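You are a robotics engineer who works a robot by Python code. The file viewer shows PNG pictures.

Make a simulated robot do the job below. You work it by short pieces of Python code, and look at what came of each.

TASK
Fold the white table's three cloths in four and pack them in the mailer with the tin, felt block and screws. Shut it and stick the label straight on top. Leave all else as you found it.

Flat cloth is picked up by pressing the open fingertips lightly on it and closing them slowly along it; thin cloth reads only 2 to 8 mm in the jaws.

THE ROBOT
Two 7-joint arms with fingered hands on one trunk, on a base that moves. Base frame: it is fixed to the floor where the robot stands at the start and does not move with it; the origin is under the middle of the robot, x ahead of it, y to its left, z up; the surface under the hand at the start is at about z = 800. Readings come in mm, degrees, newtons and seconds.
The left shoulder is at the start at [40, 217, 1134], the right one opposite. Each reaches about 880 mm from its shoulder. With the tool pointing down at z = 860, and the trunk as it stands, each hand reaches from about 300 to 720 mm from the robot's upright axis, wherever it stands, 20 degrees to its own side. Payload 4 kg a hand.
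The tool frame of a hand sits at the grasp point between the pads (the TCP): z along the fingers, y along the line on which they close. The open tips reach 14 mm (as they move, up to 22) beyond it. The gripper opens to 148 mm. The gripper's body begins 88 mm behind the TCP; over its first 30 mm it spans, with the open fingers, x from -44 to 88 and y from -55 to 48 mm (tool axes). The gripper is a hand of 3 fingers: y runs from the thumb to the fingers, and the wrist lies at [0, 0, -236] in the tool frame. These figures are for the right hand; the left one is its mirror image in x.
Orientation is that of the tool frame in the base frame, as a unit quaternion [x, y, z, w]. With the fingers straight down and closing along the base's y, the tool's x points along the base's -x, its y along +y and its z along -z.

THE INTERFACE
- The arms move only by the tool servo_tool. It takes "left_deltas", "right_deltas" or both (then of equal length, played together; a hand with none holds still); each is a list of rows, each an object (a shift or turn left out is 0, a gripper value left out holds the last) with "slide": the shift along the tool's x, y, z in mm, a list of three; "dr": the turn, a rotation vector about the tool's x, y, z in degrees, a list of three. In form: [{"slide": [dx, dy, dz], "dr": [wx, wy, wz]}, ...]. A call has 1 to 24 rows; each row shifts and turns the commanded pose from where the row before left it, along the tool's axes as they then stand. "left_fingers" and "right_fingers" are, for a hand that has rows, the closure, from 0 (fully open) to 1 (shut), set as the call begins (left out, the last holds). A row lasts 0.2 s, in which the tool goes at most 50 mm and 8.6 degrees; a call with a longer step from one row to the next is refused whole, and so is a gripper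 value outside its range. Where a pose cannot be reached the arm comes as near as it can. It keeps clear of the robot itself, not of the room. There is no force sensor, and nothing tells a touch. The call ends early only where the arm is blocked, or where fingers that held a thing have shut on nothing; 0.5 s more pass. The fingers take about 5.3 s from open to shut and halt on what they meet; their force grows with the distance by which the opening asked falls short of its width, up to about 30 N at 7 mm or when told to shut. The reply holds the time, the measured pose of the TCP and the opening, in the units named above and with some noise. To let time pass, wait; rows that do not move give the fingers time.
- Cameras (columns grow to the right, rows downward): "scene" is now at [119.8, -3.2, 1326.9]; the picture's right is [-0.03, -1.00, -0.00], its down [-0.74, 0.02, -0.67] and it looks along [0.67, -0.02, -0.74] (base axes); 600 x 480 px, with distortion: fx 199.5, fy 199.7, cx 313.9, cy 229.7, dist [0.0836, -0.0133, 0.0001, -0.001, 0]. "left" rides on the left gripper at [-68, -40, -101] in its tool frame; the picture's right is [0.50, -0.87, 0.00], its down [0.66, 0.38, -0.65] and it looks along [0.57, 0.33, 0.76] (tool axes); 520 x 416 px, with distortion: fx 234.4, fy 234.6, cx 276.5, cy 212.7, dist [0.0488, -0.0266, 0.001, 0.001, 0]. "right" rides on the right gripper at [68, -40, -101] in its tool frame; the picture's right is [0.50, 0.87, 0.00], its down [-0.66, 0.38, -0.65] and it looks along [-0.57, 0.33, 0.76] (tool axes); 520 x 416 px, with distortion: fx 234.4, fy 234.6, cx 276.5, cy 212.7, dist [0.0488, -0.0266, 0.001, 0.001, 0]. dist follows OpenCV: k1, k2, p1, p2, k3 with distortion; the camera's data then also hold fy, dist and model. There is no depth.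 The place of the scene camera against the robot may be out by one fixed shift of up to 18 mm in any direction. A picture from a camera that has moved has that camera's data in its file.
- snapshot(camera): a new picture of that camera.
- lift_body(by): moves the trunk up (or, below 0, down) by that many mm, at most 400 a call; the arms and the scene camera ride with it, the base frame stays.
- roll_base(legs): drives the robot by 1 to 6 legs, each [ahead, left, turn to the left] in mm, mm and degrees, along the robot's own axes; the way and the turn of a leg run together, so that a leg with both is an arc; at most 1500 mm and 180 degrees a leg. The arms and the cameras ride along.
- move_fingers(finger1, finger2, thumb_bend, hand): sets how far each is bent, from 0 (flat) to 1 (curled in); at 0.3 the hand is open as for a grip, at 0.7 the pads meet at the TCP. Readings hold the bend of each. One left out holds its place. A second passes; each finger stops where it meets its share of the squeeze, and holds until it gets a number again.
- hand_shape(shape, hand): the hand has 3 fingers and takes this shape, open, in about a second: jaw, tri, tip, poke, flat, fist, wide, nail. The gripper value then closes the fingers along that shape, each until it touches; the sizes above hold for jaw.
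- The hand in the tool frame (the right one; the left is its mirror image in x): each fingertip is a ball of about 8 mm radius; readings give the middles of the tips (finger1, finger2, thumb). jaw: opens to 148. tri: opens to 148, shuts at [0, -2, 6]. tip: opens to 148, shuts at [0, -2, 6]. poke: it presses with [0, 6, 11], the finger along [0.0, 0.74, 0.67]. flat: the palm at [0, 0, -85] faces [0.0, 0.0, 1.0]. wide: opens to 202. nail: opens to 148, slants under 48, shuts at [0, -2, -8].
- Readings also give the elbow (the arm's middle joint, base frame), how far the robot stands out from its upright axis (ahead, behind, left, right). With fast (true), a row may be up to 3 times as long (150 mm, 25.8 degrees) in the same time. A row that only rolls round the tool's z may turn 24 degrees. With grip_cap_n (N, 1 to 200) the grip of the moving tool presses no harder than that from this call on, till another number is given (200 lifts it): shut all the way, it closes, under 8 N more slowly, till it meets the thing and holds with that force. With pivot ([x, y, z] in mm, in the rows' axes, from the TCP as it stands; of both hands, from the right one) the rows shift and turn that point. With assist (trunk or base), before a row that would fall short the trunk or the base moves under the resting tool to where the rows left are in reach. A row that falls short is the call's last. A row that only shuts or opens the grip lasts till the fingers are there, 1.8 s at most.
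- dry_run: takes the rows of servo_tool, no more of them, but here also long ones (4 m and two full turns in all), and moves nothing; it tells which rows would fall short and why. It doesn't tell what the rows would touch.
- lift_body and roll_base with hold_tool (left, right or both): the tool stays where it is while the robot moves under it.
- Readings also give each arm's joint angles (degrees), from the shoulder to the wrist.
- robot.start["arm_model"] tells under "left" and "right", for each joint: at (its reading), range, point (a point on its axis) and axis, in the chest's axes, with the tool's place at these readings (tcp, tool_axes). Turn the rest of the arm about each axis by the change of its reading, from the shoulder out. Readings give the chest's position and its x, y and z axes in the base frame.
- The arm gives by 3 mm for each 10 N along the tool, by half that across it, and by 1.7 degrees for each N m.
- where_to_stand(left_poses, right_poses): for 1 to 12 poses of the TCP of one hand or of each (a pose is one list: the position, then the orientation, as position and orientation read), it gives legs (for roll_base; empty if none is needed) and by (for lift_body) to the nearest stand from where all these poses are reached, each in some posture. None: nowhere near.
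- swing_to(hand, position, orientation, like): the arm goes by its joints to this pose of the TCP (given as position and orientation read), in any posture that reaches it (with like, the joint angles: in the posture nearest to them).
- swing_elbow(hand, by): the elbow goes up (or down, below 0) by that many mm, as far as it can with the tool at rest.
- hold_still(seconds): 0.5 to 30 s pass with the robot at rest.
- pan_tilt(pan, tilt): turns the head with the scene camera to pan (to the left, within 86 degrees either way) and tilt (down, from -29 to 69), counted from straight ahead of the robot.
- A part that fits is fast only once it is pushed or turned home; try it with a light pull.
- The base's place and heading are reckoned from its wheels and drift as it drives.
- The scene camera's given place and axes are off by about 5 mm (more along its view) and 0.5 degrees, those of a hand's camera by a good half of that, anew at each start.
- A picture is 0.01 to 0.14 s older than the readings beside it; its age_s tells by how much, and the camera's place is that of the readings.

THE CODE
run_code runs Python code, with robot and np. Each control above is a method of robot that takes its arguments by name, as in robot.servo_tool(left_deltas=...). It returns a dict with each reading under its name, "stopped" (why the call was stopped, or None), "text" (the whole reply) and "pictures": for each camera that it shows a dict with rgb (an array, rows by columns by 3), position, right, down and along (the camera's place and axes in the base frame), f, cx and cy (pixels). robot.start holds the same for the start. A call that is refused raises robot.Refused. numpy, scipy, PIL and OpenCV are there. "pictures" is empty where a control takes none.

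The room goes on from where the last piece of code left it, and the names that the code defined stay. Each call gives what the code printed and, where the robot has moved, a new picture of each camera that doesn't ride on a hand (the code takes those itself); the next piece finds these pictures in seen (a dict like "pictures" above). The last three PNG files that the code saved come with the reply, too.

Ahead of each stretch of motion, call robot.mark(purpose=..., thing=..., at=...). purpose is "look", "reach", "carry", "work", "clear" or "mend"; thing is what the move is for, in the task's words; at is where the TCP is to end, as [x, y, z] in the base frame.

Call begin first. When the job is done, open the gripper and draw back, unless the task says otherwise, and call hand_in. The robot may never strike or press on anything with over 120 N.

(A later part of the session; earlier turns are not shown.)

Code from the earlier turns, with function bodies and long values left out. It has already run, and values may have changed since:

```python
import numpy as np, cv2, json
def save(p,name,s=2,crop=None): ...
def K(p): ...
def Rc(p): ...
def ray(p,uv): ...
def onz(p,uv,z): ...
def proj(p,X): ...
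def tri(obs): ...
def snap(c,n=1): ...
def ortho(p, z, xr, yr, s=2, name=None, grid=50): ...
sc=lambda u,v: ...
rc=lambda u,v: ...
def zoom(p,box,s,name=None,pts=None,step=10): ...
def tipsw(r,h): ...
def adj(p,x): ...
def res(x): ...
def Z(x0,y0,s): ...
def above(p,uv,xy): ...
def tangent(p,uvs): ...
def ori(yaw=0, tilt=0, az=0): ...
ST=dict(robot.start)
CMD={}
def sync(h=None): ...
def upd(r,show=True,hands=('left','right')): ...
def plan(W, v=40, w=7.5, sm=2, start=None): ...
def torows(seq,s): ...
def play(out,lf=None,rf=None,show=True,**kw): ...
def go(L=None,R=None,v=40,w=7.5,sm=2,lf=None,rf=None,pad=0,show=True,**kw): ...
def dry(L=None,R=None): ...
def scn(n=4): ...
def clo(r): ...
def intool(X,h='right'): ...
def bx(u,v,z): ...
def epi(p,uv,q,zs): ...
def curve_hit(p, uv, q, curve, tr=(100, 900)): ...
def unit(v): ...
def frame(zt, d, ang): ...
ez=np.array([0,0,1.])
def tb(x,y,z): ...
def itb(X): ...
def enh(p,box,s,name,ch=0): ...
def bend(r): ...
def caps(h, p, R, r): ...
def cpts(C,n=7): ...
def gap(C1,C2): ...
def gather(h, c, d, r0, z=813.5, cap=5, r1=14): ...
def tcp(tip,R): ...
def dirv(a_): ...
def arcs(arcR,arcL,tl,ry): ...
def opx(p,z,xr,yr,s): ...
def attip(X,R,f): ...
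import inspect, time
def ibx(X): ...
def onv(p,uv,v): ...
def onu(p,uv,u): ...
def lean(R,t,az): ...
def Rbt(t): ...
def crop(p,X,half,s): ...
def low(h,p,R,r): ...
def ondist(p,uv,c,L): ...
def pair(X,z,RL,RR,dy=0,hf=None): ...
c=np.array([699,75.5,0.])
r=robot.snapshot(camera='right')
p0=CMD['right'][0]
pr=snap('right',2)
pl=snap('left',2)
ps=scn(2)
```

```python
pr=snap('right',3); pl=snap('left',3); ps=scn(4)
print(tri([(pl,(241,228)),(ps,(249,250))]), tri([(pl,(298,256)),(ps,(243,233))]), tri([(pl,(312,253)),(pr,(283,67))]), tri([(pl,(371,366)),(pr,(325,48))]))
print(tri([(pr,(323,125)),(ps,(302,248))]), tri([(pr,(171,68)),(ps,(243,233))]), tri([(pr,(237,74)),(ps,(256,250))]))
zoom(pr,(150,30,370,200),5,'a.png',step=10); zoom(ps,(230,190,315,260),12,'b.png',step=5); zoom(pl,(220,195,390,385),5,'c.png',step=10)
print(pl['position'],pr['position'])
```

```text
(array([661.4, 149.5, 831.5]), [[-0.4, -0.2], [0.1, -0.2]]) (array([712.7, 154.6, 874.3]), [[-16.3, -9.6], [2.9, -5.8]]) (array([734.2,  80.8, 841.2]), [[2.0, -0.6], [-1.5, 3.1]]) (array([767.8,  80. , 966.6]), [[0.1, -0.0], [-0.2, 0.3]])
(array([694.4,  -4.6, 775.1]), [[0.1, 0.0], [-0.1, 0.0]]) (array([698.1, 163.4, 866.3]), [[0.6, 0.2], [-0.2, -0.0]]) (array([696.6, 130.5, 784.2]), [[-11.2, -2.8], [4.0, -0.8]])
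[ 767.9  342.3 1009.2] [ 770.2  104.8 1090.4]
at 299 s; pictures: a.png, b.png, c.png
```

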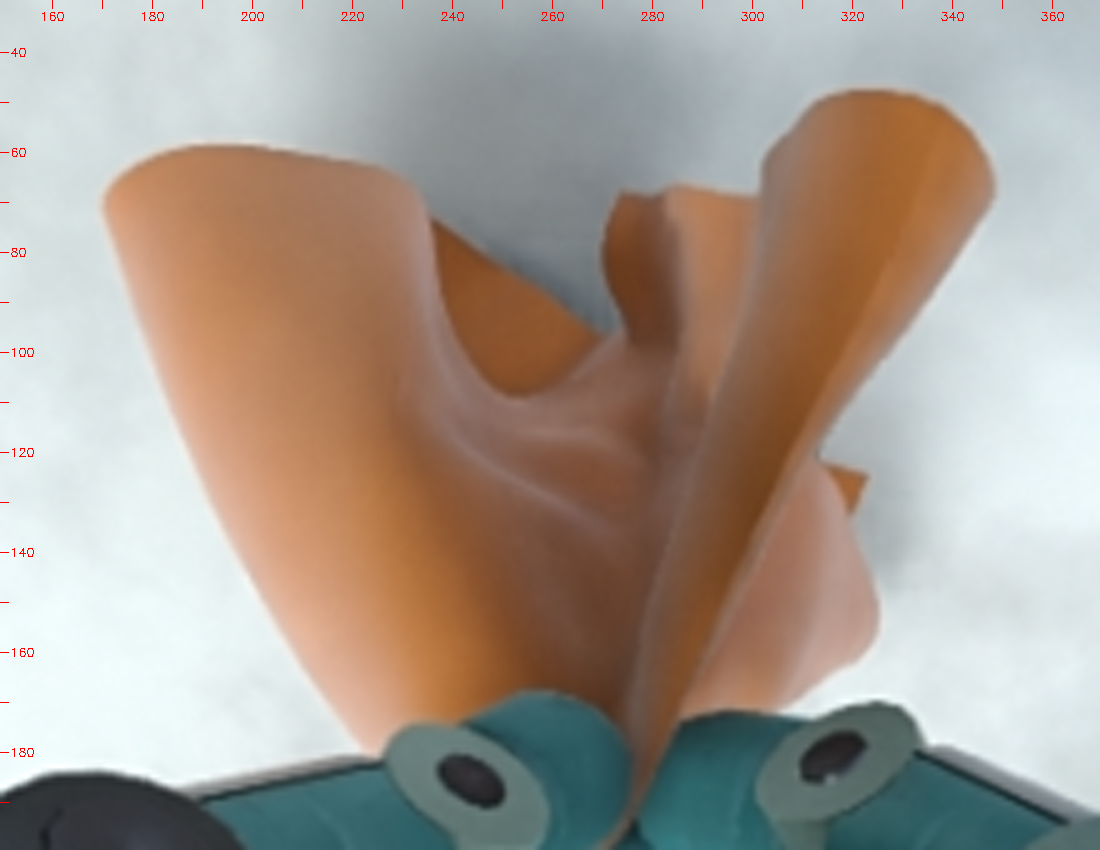

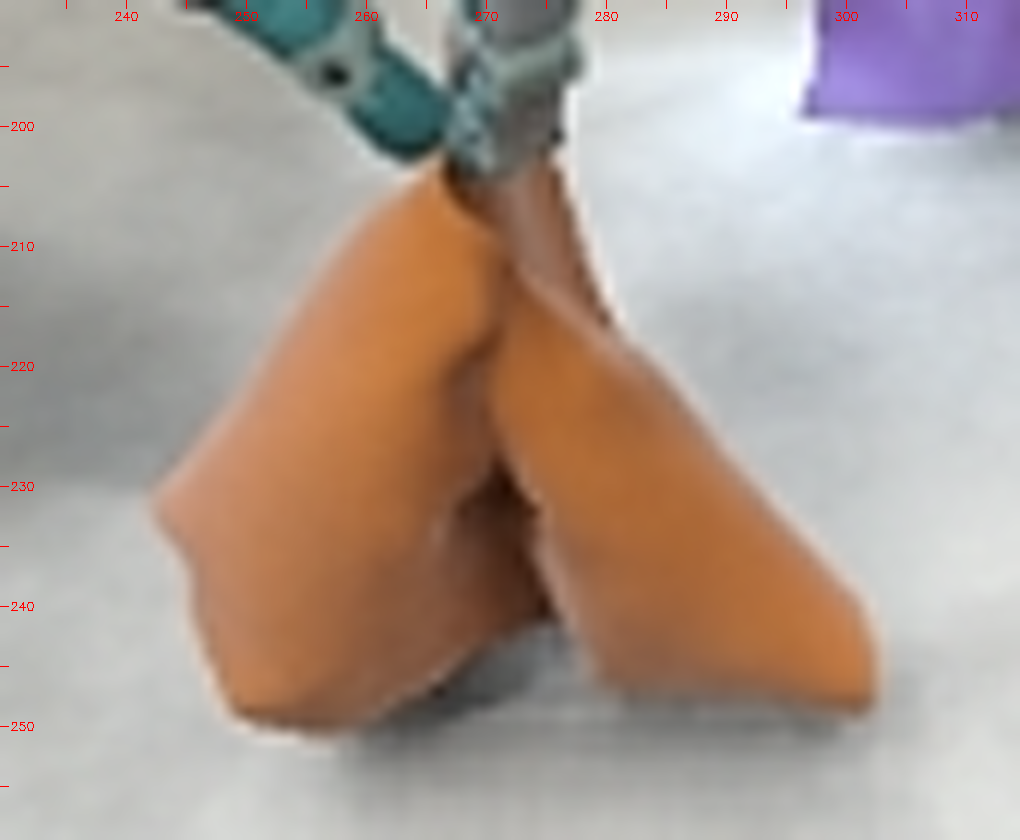

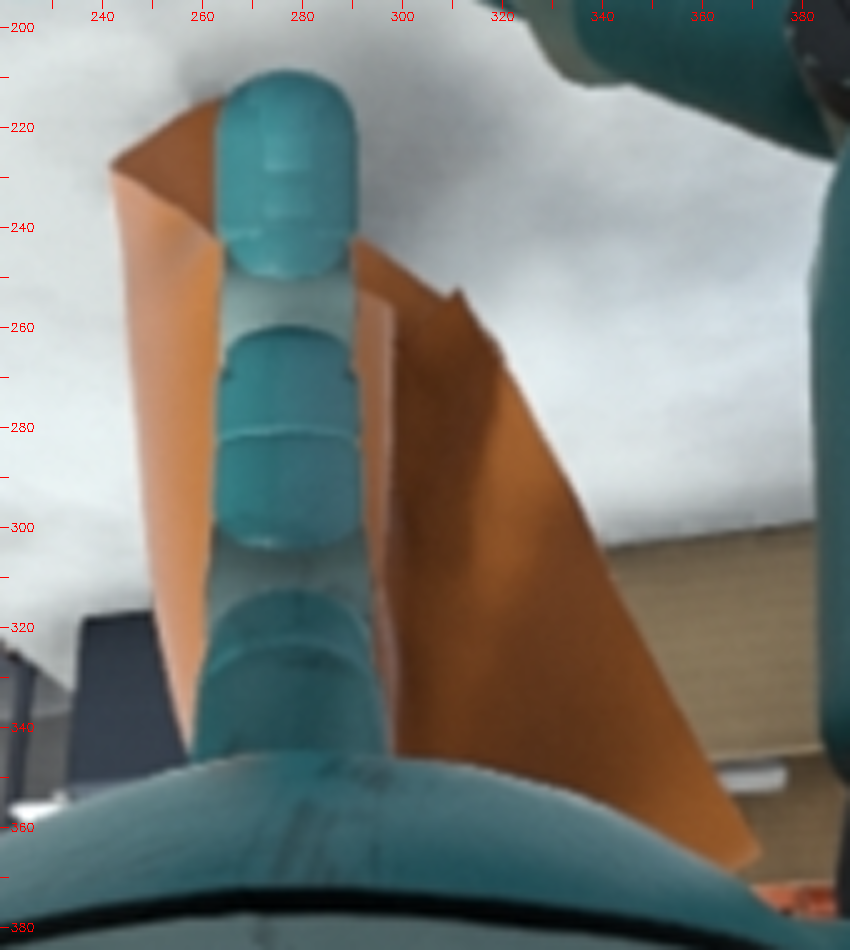

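```python
Rl=ori(88,66,-92)
WL=[((700,262,915),Rl)]; WR=[((712,62,1135),lean(ori(177),14,0))]
r_=dry(L=WL,R=WR)
if 'every row is in reach' in r_['text']:
    robot.mark(purpose='mend',thing='orange cloth',at=[700,140,905])
    go(L=WL,R=WR,v=18,w=6.5,sm=2,pad=2,lf=clo(22))
```

```text
every row is in reach
left fingertips at the last pose, as now bent (base frame): [[685.0, 266.0, 896.0], [685.0, 249.0, 931.0], [718.0, 256.0, 914.0]]
right fingertips at the last pose, as now bent (base frame): [[717.0, 59.0, 1133.0], [706.0, 60.0, 1131.0], [712.0, 74.0, 1133.0]]
t=301.6 left p=[696.2, 262.6, 915.9] err=[-3.8  0.6  0.9] ang=1.0 w=28.7 bend=[0.62, 0.63, 0.63] q=[49.8, 61.6, -48.8, 76.4, -71.6, 96.0, -24.7] el=[419.0, 506.0, 1023.0]
t=301.6 right p=[710.1, 62.2, 1138.1] err=[-1.9  0.2  3.1] ang=0.4 w=4.5 bend=[0.71, 0.71, 0.67] q=[130.3, -6.7, -109.4, 66.1, -86.4, 97.2, -54.4] el=[493.0, -173.0, 1358.0]
at 302 s; pictures: scene
```

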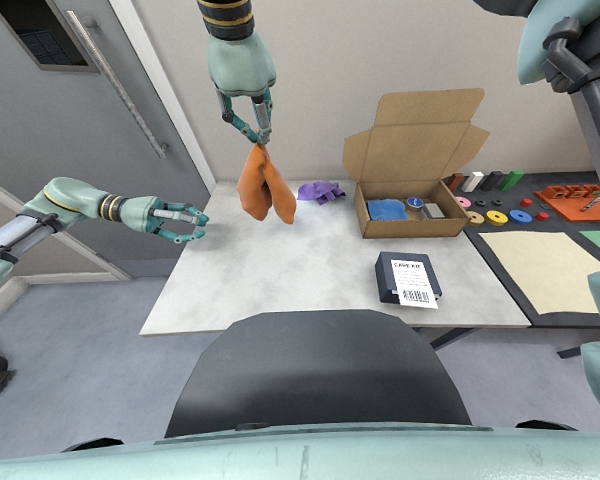

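```python
pl=snap('left',2); pr=snap('right',2); ps=scn(3); print(ST['right_fingertips'])
zoom(pl,(130,0,490,400),2.5,'a.png',step=20); zoom(pr,(150,30,400,230),4,'b.png',step=10); zoom(ps,(200,110,330,260),7,'c.png',step=10)
```

```text
[[6.3, 3.3, 5.3], [-4.6, 3.0, 4.8], [0.0, -11.9, 4.9]]
at 302 s; pictures: a.png, b.png, c.png
```

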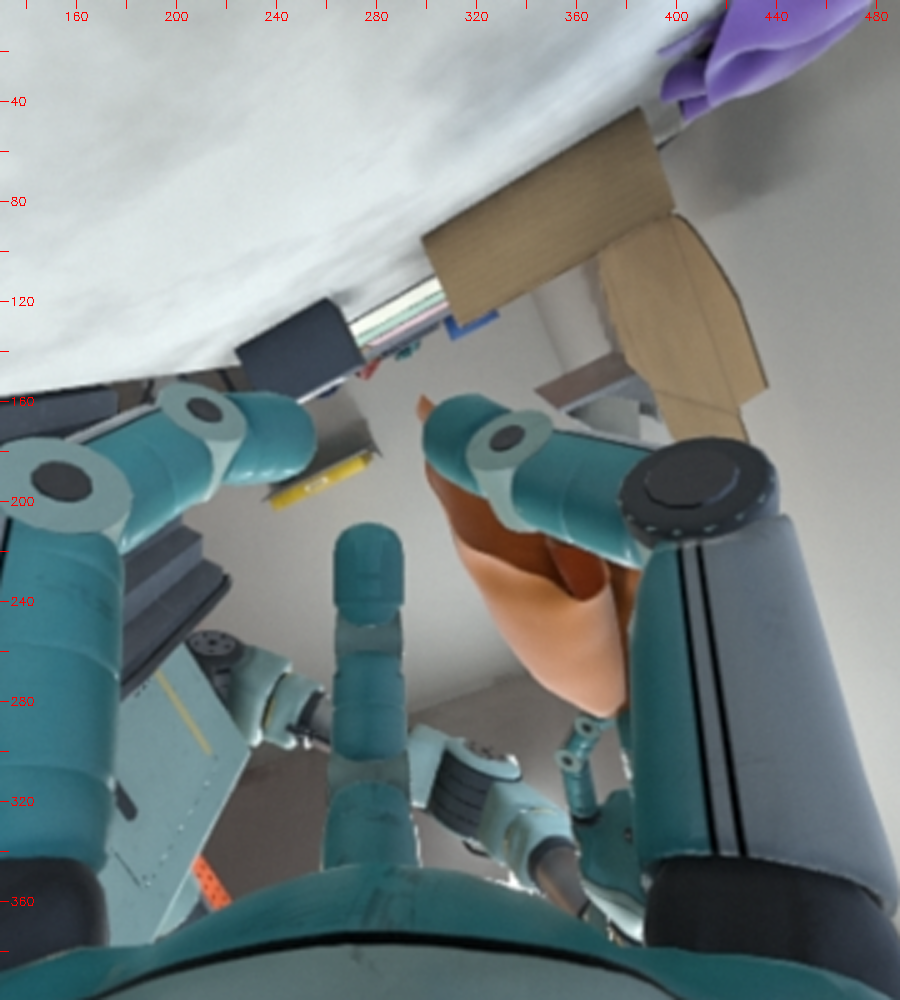

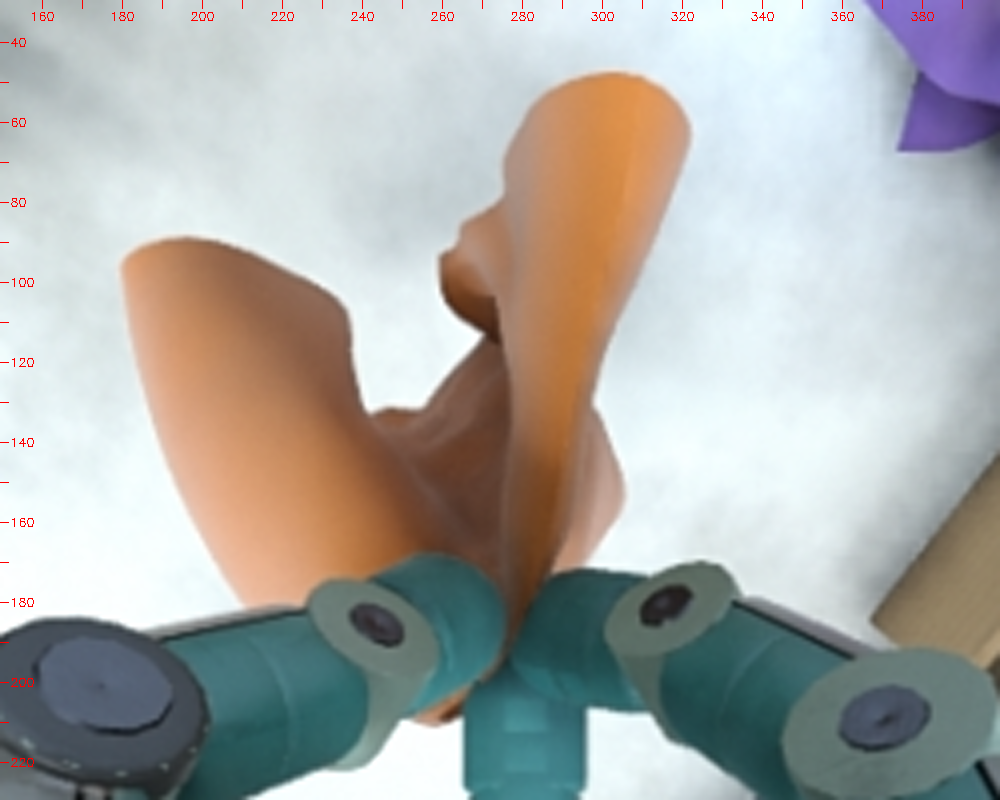

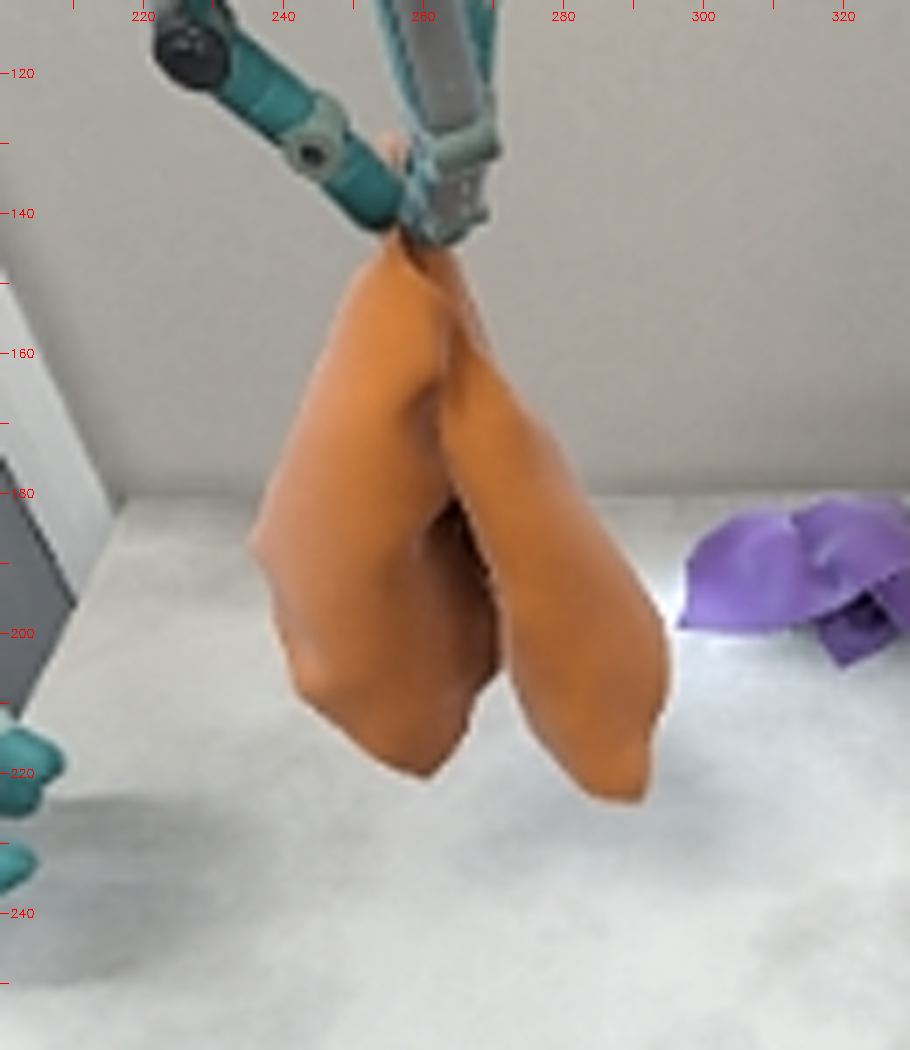

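```python
pin=tipsw(ST,'right').mean(0)
print('corner',tri([(ps,(261,221)),(pr,(246,131))]), ondist(ps,(261,221),pin,228))
print('right corner',tri([(ps,(291,224)),(pl,(298,158))]))
le=[(298,160),(300,185),(308,205),(316,218),(330,224),(346,230),(360,240),(370,238)]
for uv in [(242,209),(248,214),(255,218.5),(261,221)]: print(uv,curve_hit(ps,uv,pl,le,(350,700)))
le=[(316,218),(330,224),(346,230),(360,240),(370,238)]
for uv in [(242,209),(235.5,187)]: print(uv,curve_hit(ps,uv,pl,le,(350,700)))
zoom(pl,(280,140,400,300),7,'a.png',step=10)
```

```text
corner (array([699. ,  90.1, 913.4]), [[4.8, -1.3], [-10.0, -1.8]]) ([array([ 485.,   47., 1122.]), array([699., 104., 909.])], 168)
right corner (array([674.3,  20.8, 915.2]), [[0.0, -0.1], [-0.2, -0.1]])
(242, 209) (array([684.3, 137.3, 970.4]), 0.2, array([313.5, 213.6]))
(248, 214) (array([681. , 126.1, 955.4]), 0.0, array([306. , 199.9]))
(255, 218.5) (array([679.2, 112. , 939.7]), 0.0, array([300.2, 185.3]))
(261, 221) (array([682.5,  99.7, 925.8]), 0.1, array([299. , 171.5]))
(242, 209) (array([681.7, 136.4, 972.6]), 4.3, array([312.3, 215.9]))
(235.5, 187) (array([ 717.8,  145.7, 1012.6]), 0.1, array([359.1, 239.3]))
at 302 s; pictures: a.png
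```

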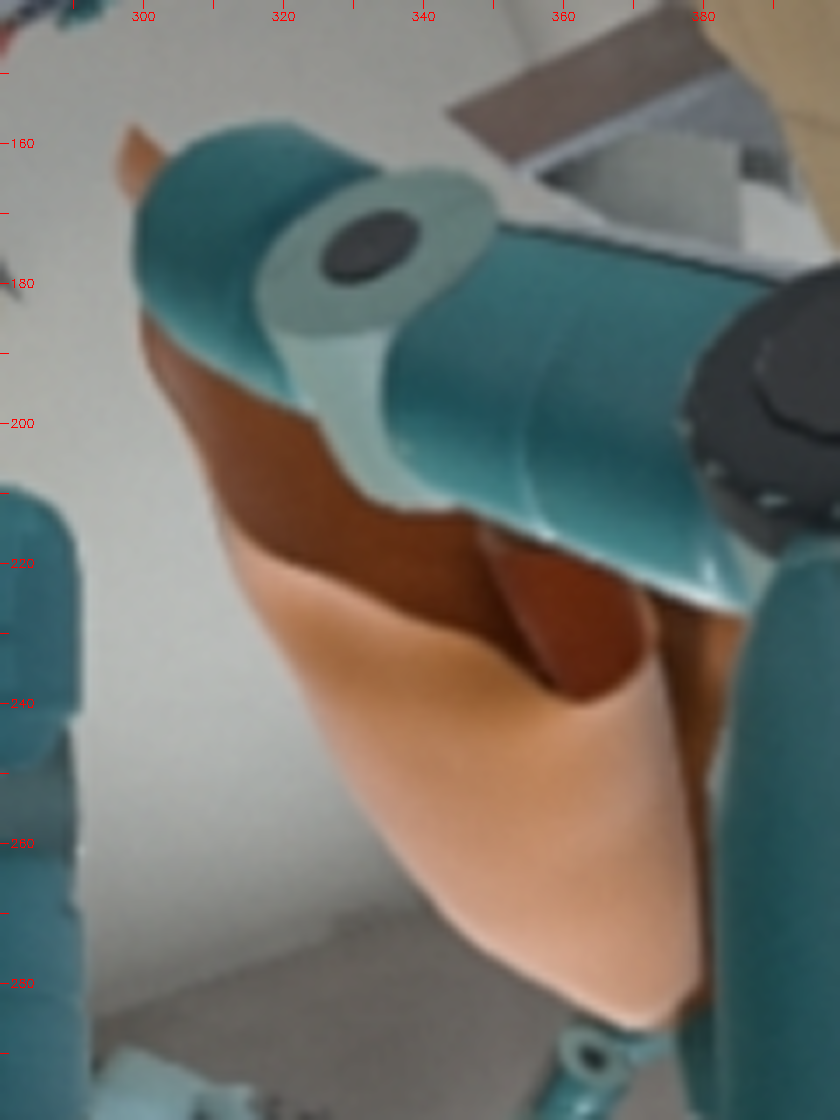

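```python
Rl=ori(92,76,-88); zt=Rl.apply(ez); offL=np.array([3.8,-0.6,-1])
G=np.array([684,106,930.])
r_=dry(L=[(tcp(G-50*zt,Rl)+offL,Rl),(tcp(G,Rl)+offL,Rl)])
if 'every row is in reach' in r_['text']:
    go(L=[(tcp(G-50*zt,Rl)+offL,Rl)],v=22,w=5,sm=2)
    pl=snap('left',3); ps=scn(3); LO2=pl
    zoom(pl,(220,90,400,300),5,'a.png',step=10); zoom(ps,(205,170,305,240),10,'c.png',step=10); print(tipsw(ST,'left'))
```

```text
every row is in reach
left fingertips at the last pose, as now bent (base frame): [[675.0, 111.0, 912.0], [675.0, 101.0, 950.0], [708.0, 107.0, 931.0]]
t=304.3 left p=[682.8, 160.7, 945.0] err=[-3.1  1.   2.5] ang=0.9 w=28.7 bend=[0.62, 0.63, 0.63] q=[40.9, 58.4, -41.8, 94.8, -61.9, 71.8, -5.7] el=[411.0, 497.1, 991.0]
[[672.3 160.6 925.2]
 [672.5 149.6 961.8]
 [705.5 155.5 943. ]]
at 304 s; pictures: scene, a.png, c.png
```

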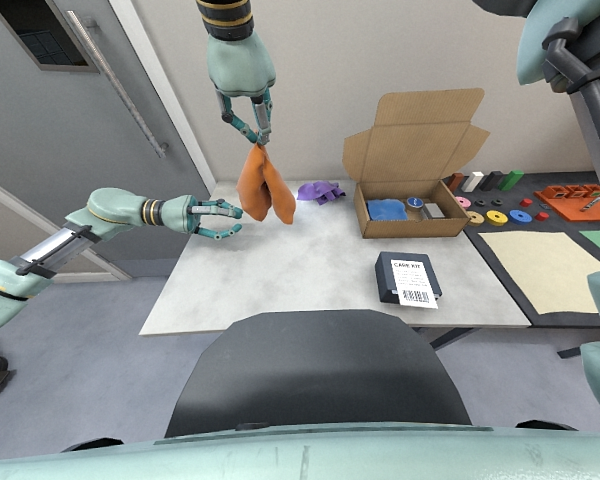

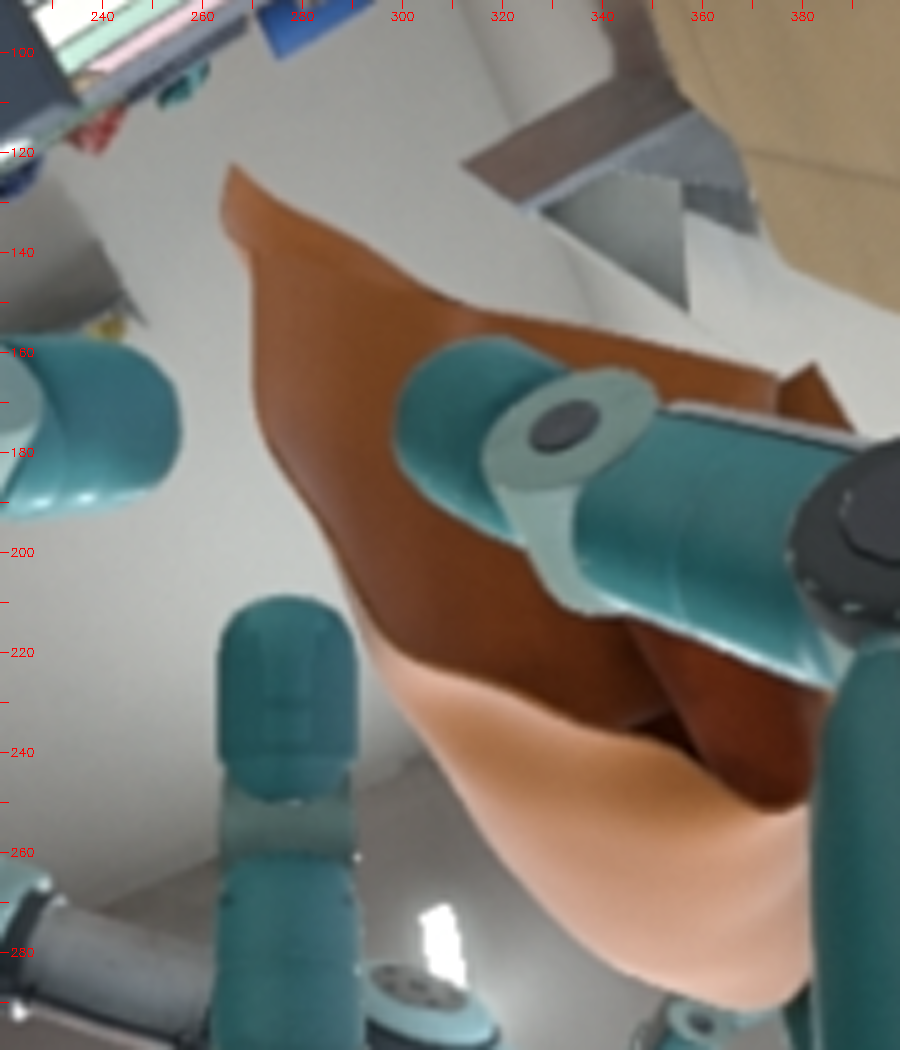

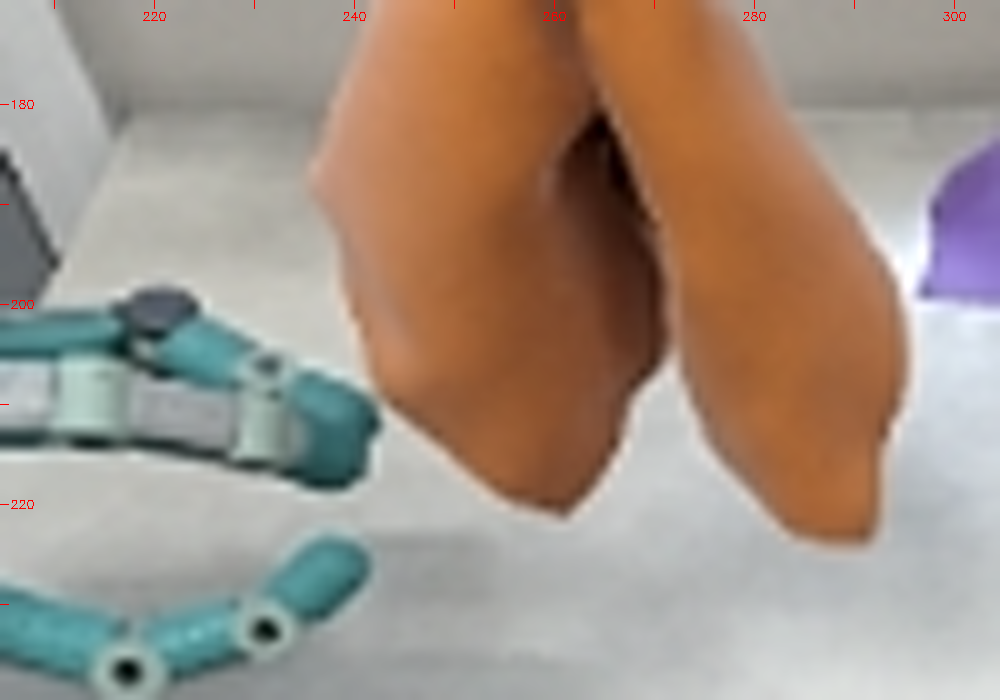

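```python
C,e_=tri([(pl,(269.5,139)),(ps,(261,221.5))]); print(C,e_)
le=[(269.5,139),(270,155),(271,172),(277,185),(287,200),(294,217),(300,222)]
E1=[curve_hit(ps,uv,pl,le,(350,700)) for uv in [(257,220),(252,217),(247,213),(243,209)]]; print(E1)
le=[(269.5,139),(285,143),(300,148),(320,152),(345,157),(375,165)]
E2=[curve_hit(ps,uv,pl,le,(350,800)) for uv in [(264,218),(266.5,214),(268,209),(271,205)]]; print(E2)
enh(pl,(250,110,340,200),10,'a.png')
```

```text
[684.9 100.4 922.1] [[-0.6, -0.2], [-0.0, -0.2]]
[(array([681.6, 108.7, 931.3]), 0.1, array([270. , 154.9])), (array([677.7, 117.6, 947. ]), 0.2, array([274.8, 179.9])), (array([680.4, 127.3, 959.4]), 0.1, array([285.6, 197.9])), (array([680.5, 133.4, 973.5]), 0.2, array([294.7, 217.9]))]
[(array([689.8,  91.5, 929.1]), 0.3, array([279.9, 142. ])), (array([696.3,  83.8, 937.1]), 0.3, array([292.3, 145.2])), (array([705. ,  78.7, 946.9]), 0.2, array([307.1, 149.6])), (array([711.8,  69.8, 954.4]), 0.3, array([317.6, 151.2]))]
at 304 s; pictures: a.png
```

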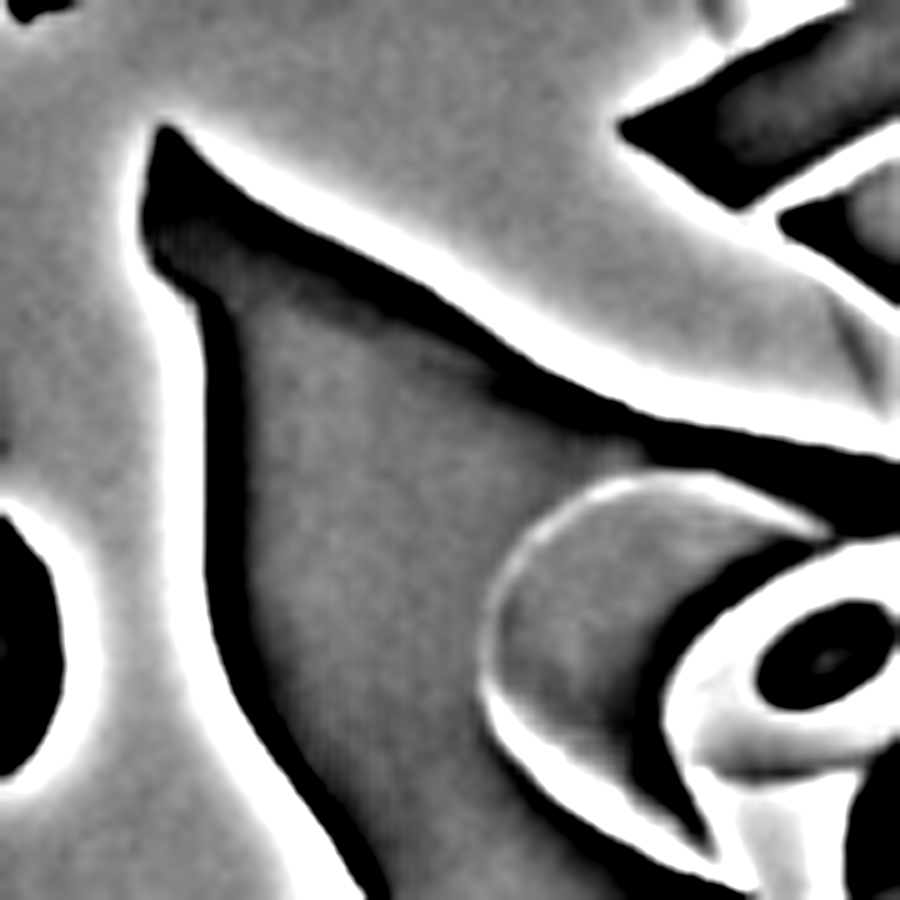

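```python
Rl=ori(105,88,-75); zt=Rl.apply(ez); offL=np.array([3.2,-1,-2.5])
G=np.array([680,100,940.])
W=[(tcp(G-30*zt,Rl)+offL,Rl),(tcp(G,Rl)+offL,Rl)]
r_=dry(L=W)
if 'every row is in reach' in r_['text']:
    go(L=W,v=[12,8],w=5,sm=1)
    pl=snap('left',2); ps=scn(2)
    zoom(pl,(200,100,380,280),5,'a.png',step=10); zoom(ps,(225,180,305,240),12,'c.png',step=10); print(tipsw(ST,'left'))
```

```text
every row is in reach
left fingertips at the last pose, as now bent (base frame): [[670.0, 98.0, 920.0], [671.0, 96.0, 959.0], [703.0, 105.0, 940.0]]
t=306.5 left p=[678.9, 105.2, 940.0] err=[-2.7  0.4  2.3] ang=0.9 w=28.7 bend=[0.62, 0.63, 0.63] q=[25.8, 54.0, -35.1, 107.5, -53.3, 42.4, 1.1] el=[378.0, 484.0, 938.0]
[[669.7  98.7 920.6]
 [670.4  95.7 958.7]
 [702.2 104.9 939.3]]
at 306 s; pictures: scene, a.png, c.png
```

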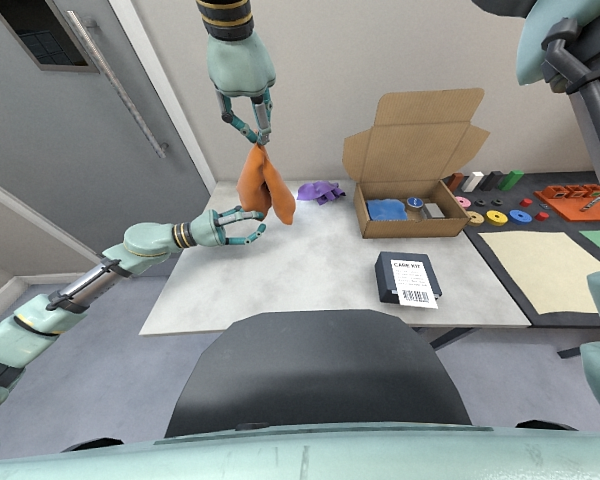

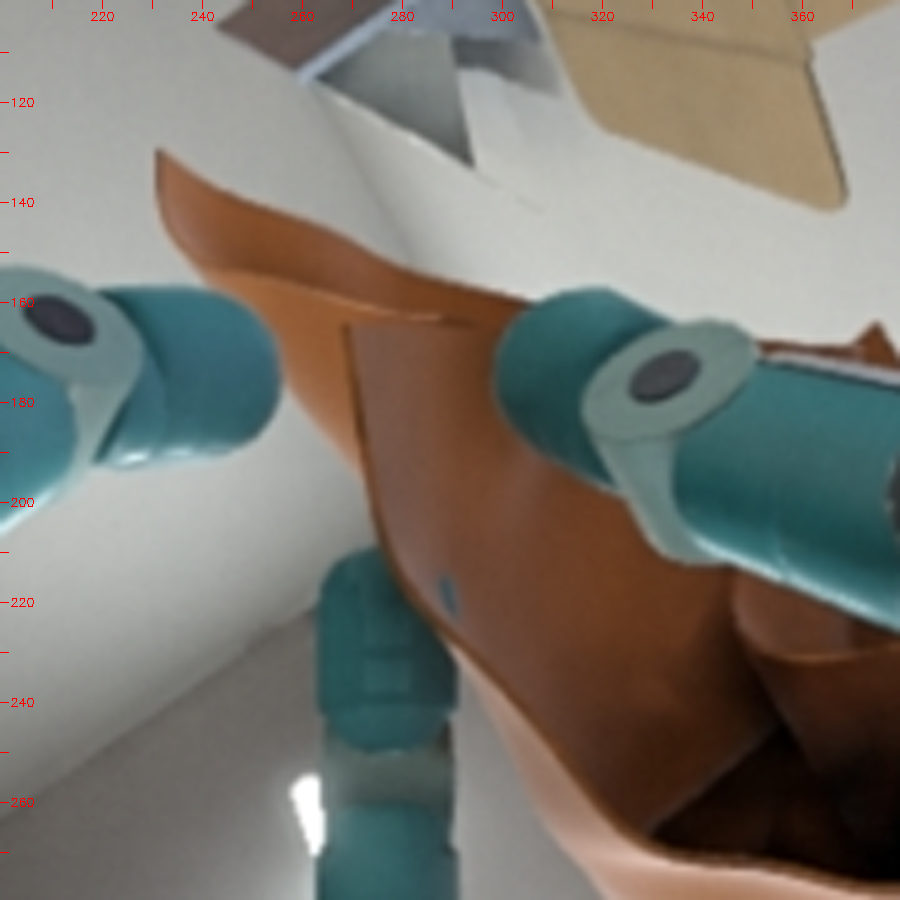

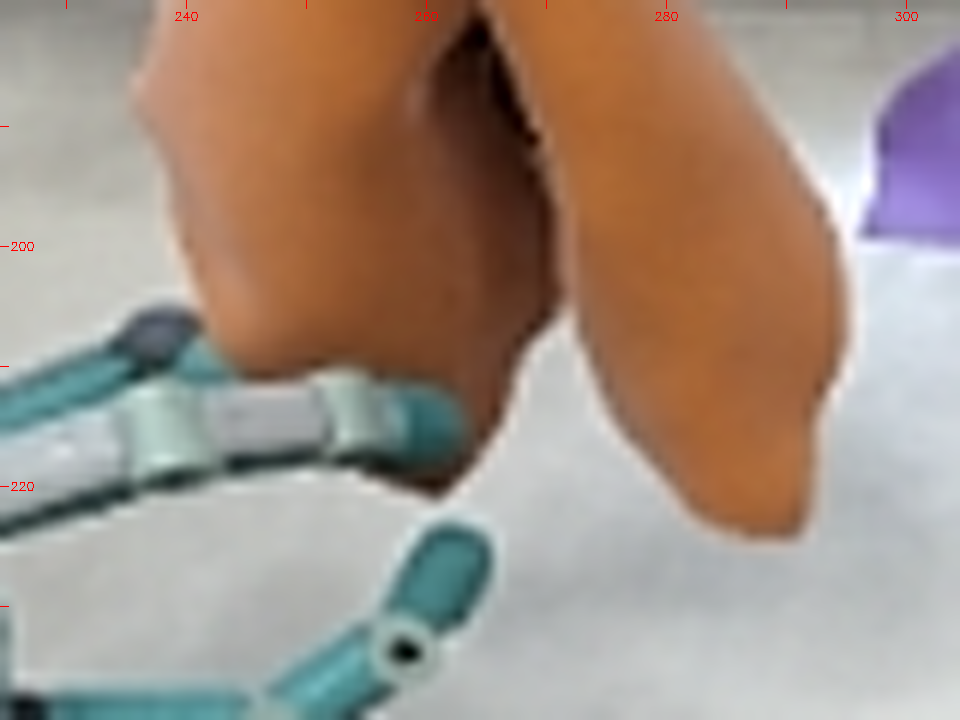

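```python
go(L=[(None,None)],sm=0,lf=1.0,grip_cap_n=8); print(ST['left_fingertips'])
pl=snap('left',2); zoom(pl,(200,100,380,280),5,'a.png',step=10)
WL=[((700,160,1000),ori(42,82,-80)),((715,190,1095),ori(-20,75,-86)),((722,205,1175),ori(-82,68,-90))]
WR=[((690,45,1110),lean(ori(172),12,20)),((668,50,1065),lean(ori(165),12,40)),((662,65,1035),lean(ori(155),16,60))]
r_=dry(L=WL,R=WR)
out=plan({'left':WL,'right':WR},30,8,2)
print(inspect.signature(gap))
print([round(np.linalg.norm(a_[0]-b_[0])) for a_,b_ in zip(out['left'],out['right'])][::2])
print([round(gap(caps('left',a_[0],a_[1],9),caps('right',b_[0],b_[1],9))[0] if isinstance(gap(caps('left',a_[0],a_[1],9),caps('right',b_[0],b_[1],9)),tuple) else gap(caps('left',a_[0],a_[1],9),caps('right',b_[0],b_[1],9))) for a_,b_ in zip(out['left'],out['right'])][::2])
```

```text
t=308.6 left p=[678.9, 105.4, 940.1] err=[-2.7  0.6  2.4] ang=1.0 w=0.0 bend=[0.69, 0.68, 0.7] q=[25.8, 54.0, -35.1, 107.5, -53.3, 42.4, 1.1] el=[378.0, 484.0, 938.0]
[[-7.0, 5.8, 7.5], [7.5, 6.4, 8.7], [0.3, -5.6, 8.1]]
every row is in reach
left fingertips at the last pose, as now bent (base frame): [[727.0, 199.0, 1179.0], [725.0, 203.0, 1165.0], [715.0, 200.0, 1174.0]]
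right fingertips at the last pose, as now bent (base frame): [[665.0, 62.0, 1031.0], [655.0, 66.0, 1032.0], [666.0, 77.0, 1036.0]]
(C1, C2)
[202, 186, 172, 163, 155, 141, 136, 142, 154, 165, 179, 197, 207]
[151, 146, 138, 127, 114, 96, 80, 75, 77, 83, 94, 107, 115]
at 309 s; pictures: scene, a.png
```

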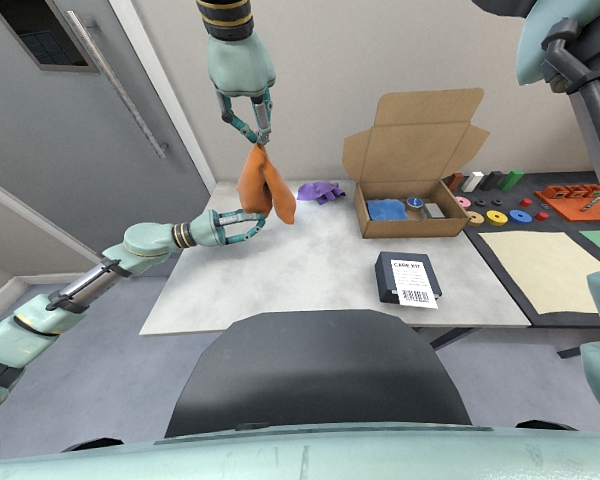

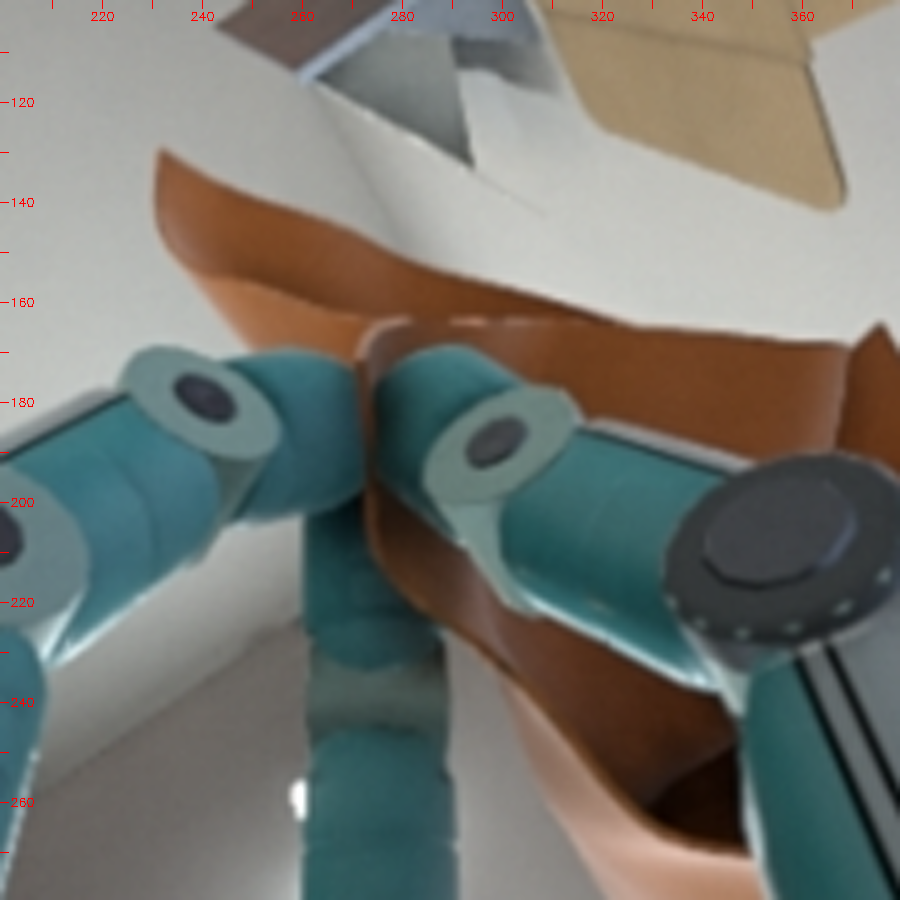

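```python
play(out)
p0=CMD['right'][0]
go(R=[(p0+np.array([0,-6,2]),None),(p0+np.array([5,-45,5]),lean(ori(145),24,75)),((690,-10,950),ori(95,58,95))],v=[2,22,26],w=7.5,sm=2,rf=clo(22),grip_cap_n=200)
```

```text
t=314.7 left p=[720.3, 207.7, 1176.1] err=[-1.7  2.7  1.1] ang=1.1 w=0.0 bend=[0.69, 0.69, 0.7] q=[75.9, 52.1, -35.5, 78.6, -85.1, 109.4, -164.0] el=[492.0, 468.0, 1099.0]
t=314.7 right p=[660.5, 65.3, 1037.6] err=[-1.5  0.3  2.6] ang=0.6 w=4.5 bend=[0.71, 0.71, 0.67] q=[119.8, 5.5, -105.1, 92.5, -86.6, 74.3, -8.3] el=[529.0, -253.0, 1308.0]
t=319.1 right p=[688.5, -10.0, 951.9] err=[-1.5  0.   1.9] ang=0.2 w=26.6 bend=[0.62, 0.62, 0.63] q=[84.3, 32.9, -90.7, 91.5, -61.2, 54.7, 13.7] el=[517.0, -419.0, 1101.0]
at 319 s; pictures: scene
```

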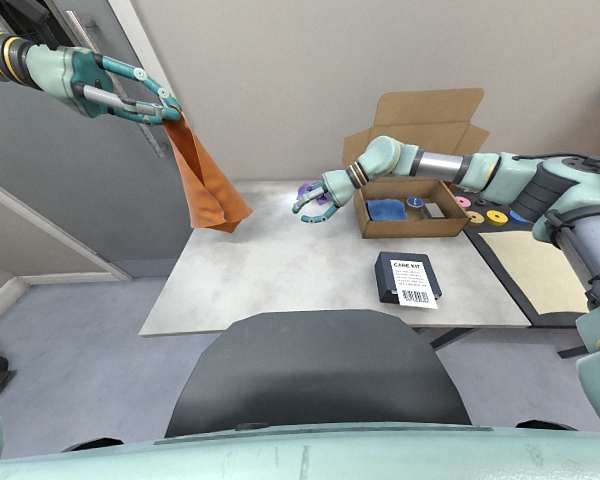

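```python
pl=snap('left',2); pr=snap('right',2); ps=scn(2)
zoom(pl,(200,100,440,380),3,'a.png',step=20); zoom(pr,(100,30,380,400),2.6,'b.png',step=20); zoom(ps,(160,90,300,260),6,'c.png',step=10)
```

```text
at 320 s; pictures: a.png, b.png, c.png
```

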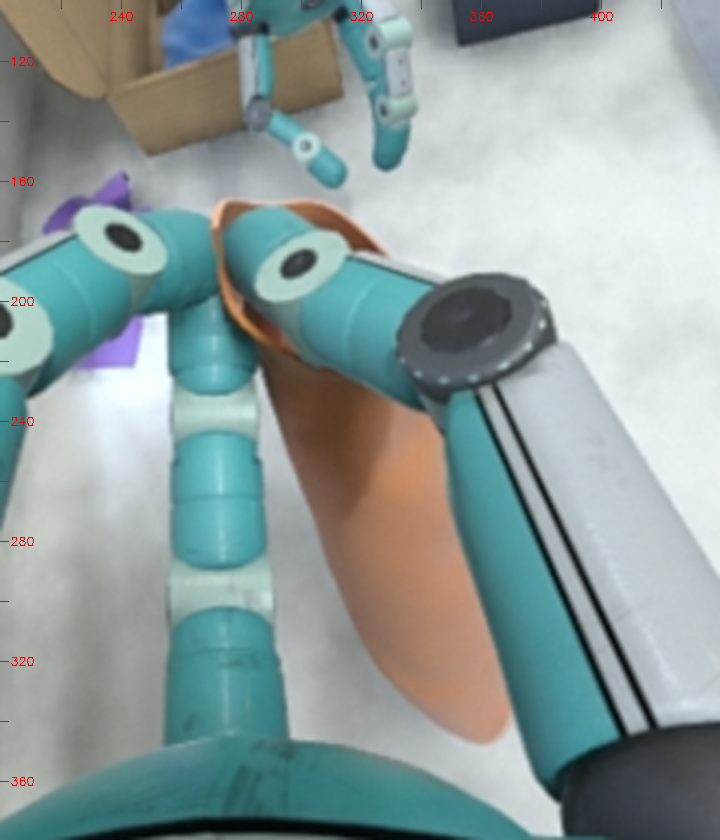

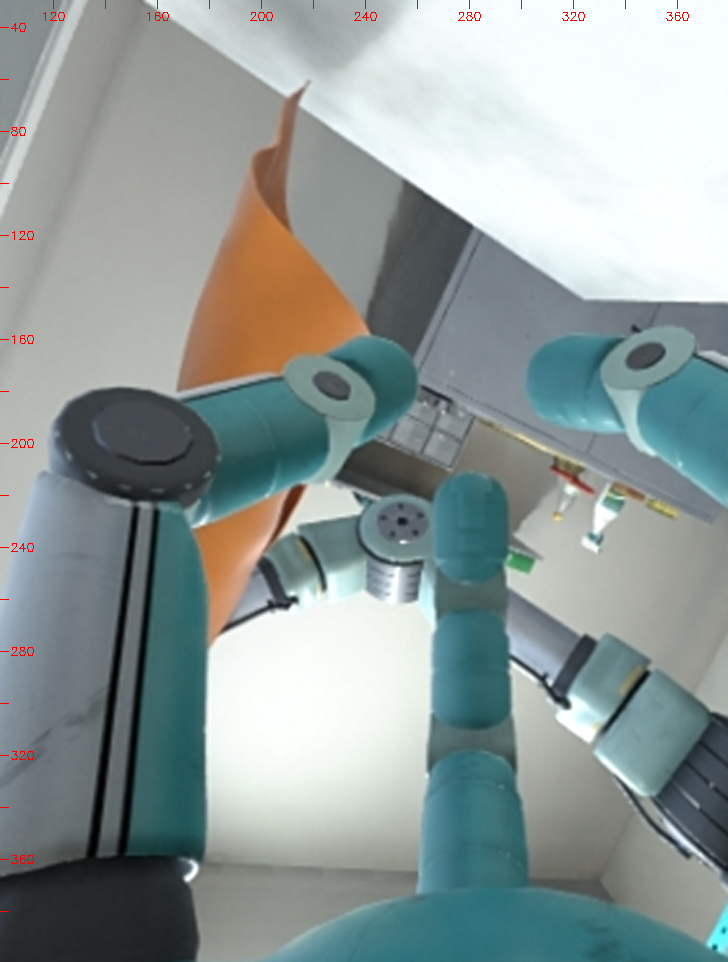

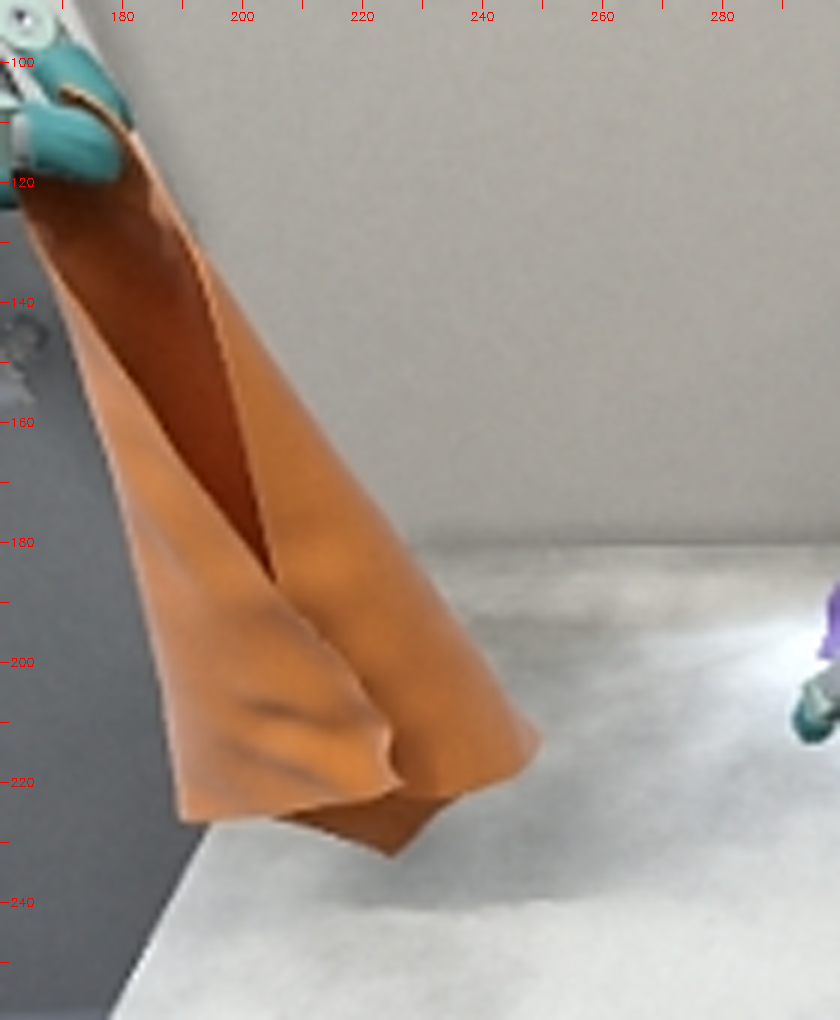

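```python
pl=snap('left',2); pr=snap('right',3); ps=scn(3); pin=tipsw(ST,'left').mean(0)
print(pin,'C1',ondist(ps,(227,221),pin,243),ondist(ps,(227,221),pin,235))
e1=[(216,217),(208,238),(198,250),(185,272)]
for uv in [(224,211),(215,198),(205,186),(195,172)]: print('e1',uv,curve_hit(ps,uv,pr,e1,(300,700)))
le=[(197,90),(199,102),(211,120),(228,143),(241,158),(255,178)]
for uv in [(250,212.5),(245,219),(236,222.5),(228,223)]: print('low2',uv,curve_hit(ps,uv,pr,le,(300,700)))
print('bottom',tri([(pr,(218.5,60)),(ps,(225,232.5))]),'leftfold',tri([(pl,(362,346)),(ps,(190,226))]))
zoom(pr,(160,50,290,300),4,'b.png',step=10); zoom(ps,(180,170,260,240),12,'c.png',step=5)
```

```text
[ 723.3  201.1 1173.5] C1 ([array([ 516.,  101., 1097.]), array([682., 182., 935.])], 210) ([array([ 527.,  107., 1086.]), array([671., 177., 946.])], 210)
e1 (224, 211) (array([661.6, 168.6, 987.6]), 20.5, array([234.3, 207.6]))
e1 (215, 198) (array([ 675.4,  181.1, 1015.7]), 0.1, array([214.4, 220.9]))
e1 (205, 186) (array([ 674.2,  188.6, 1049.3]), 0.1, array([204.7, 241.8]))
e1 (195, 172) (array([ 678.2,  195.9, 1080.3]), 0.2, array([192.5, 259.1]))
low2 (250, 212.5) (array([747.2, 139.9, 900.2]), 2.6, array([196.8, 103.2]))
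low2 (245, 219) (array([696.8, 142.1, 923.4]), 0.1, array([233.2, 148.9]))
low2 (236, 222.5) (array([682.8, 162.5, 926.3]), 0.0, array([239.9, 156.7]))
low2 (228, 223) (array([689. , 185.6, 920.2]), 0.1, array([233.8, 149.7]))
bottom (array([746.4, 235.6, 820.6]), [[-0.4, 0.2], [0.1, 0.2]]) leftfold (array([708.3, 292.7, 899.6]), [[0.7, 0.7], [0.4, -0.2]])
at 324 s; pictures: b.png, c.png
```

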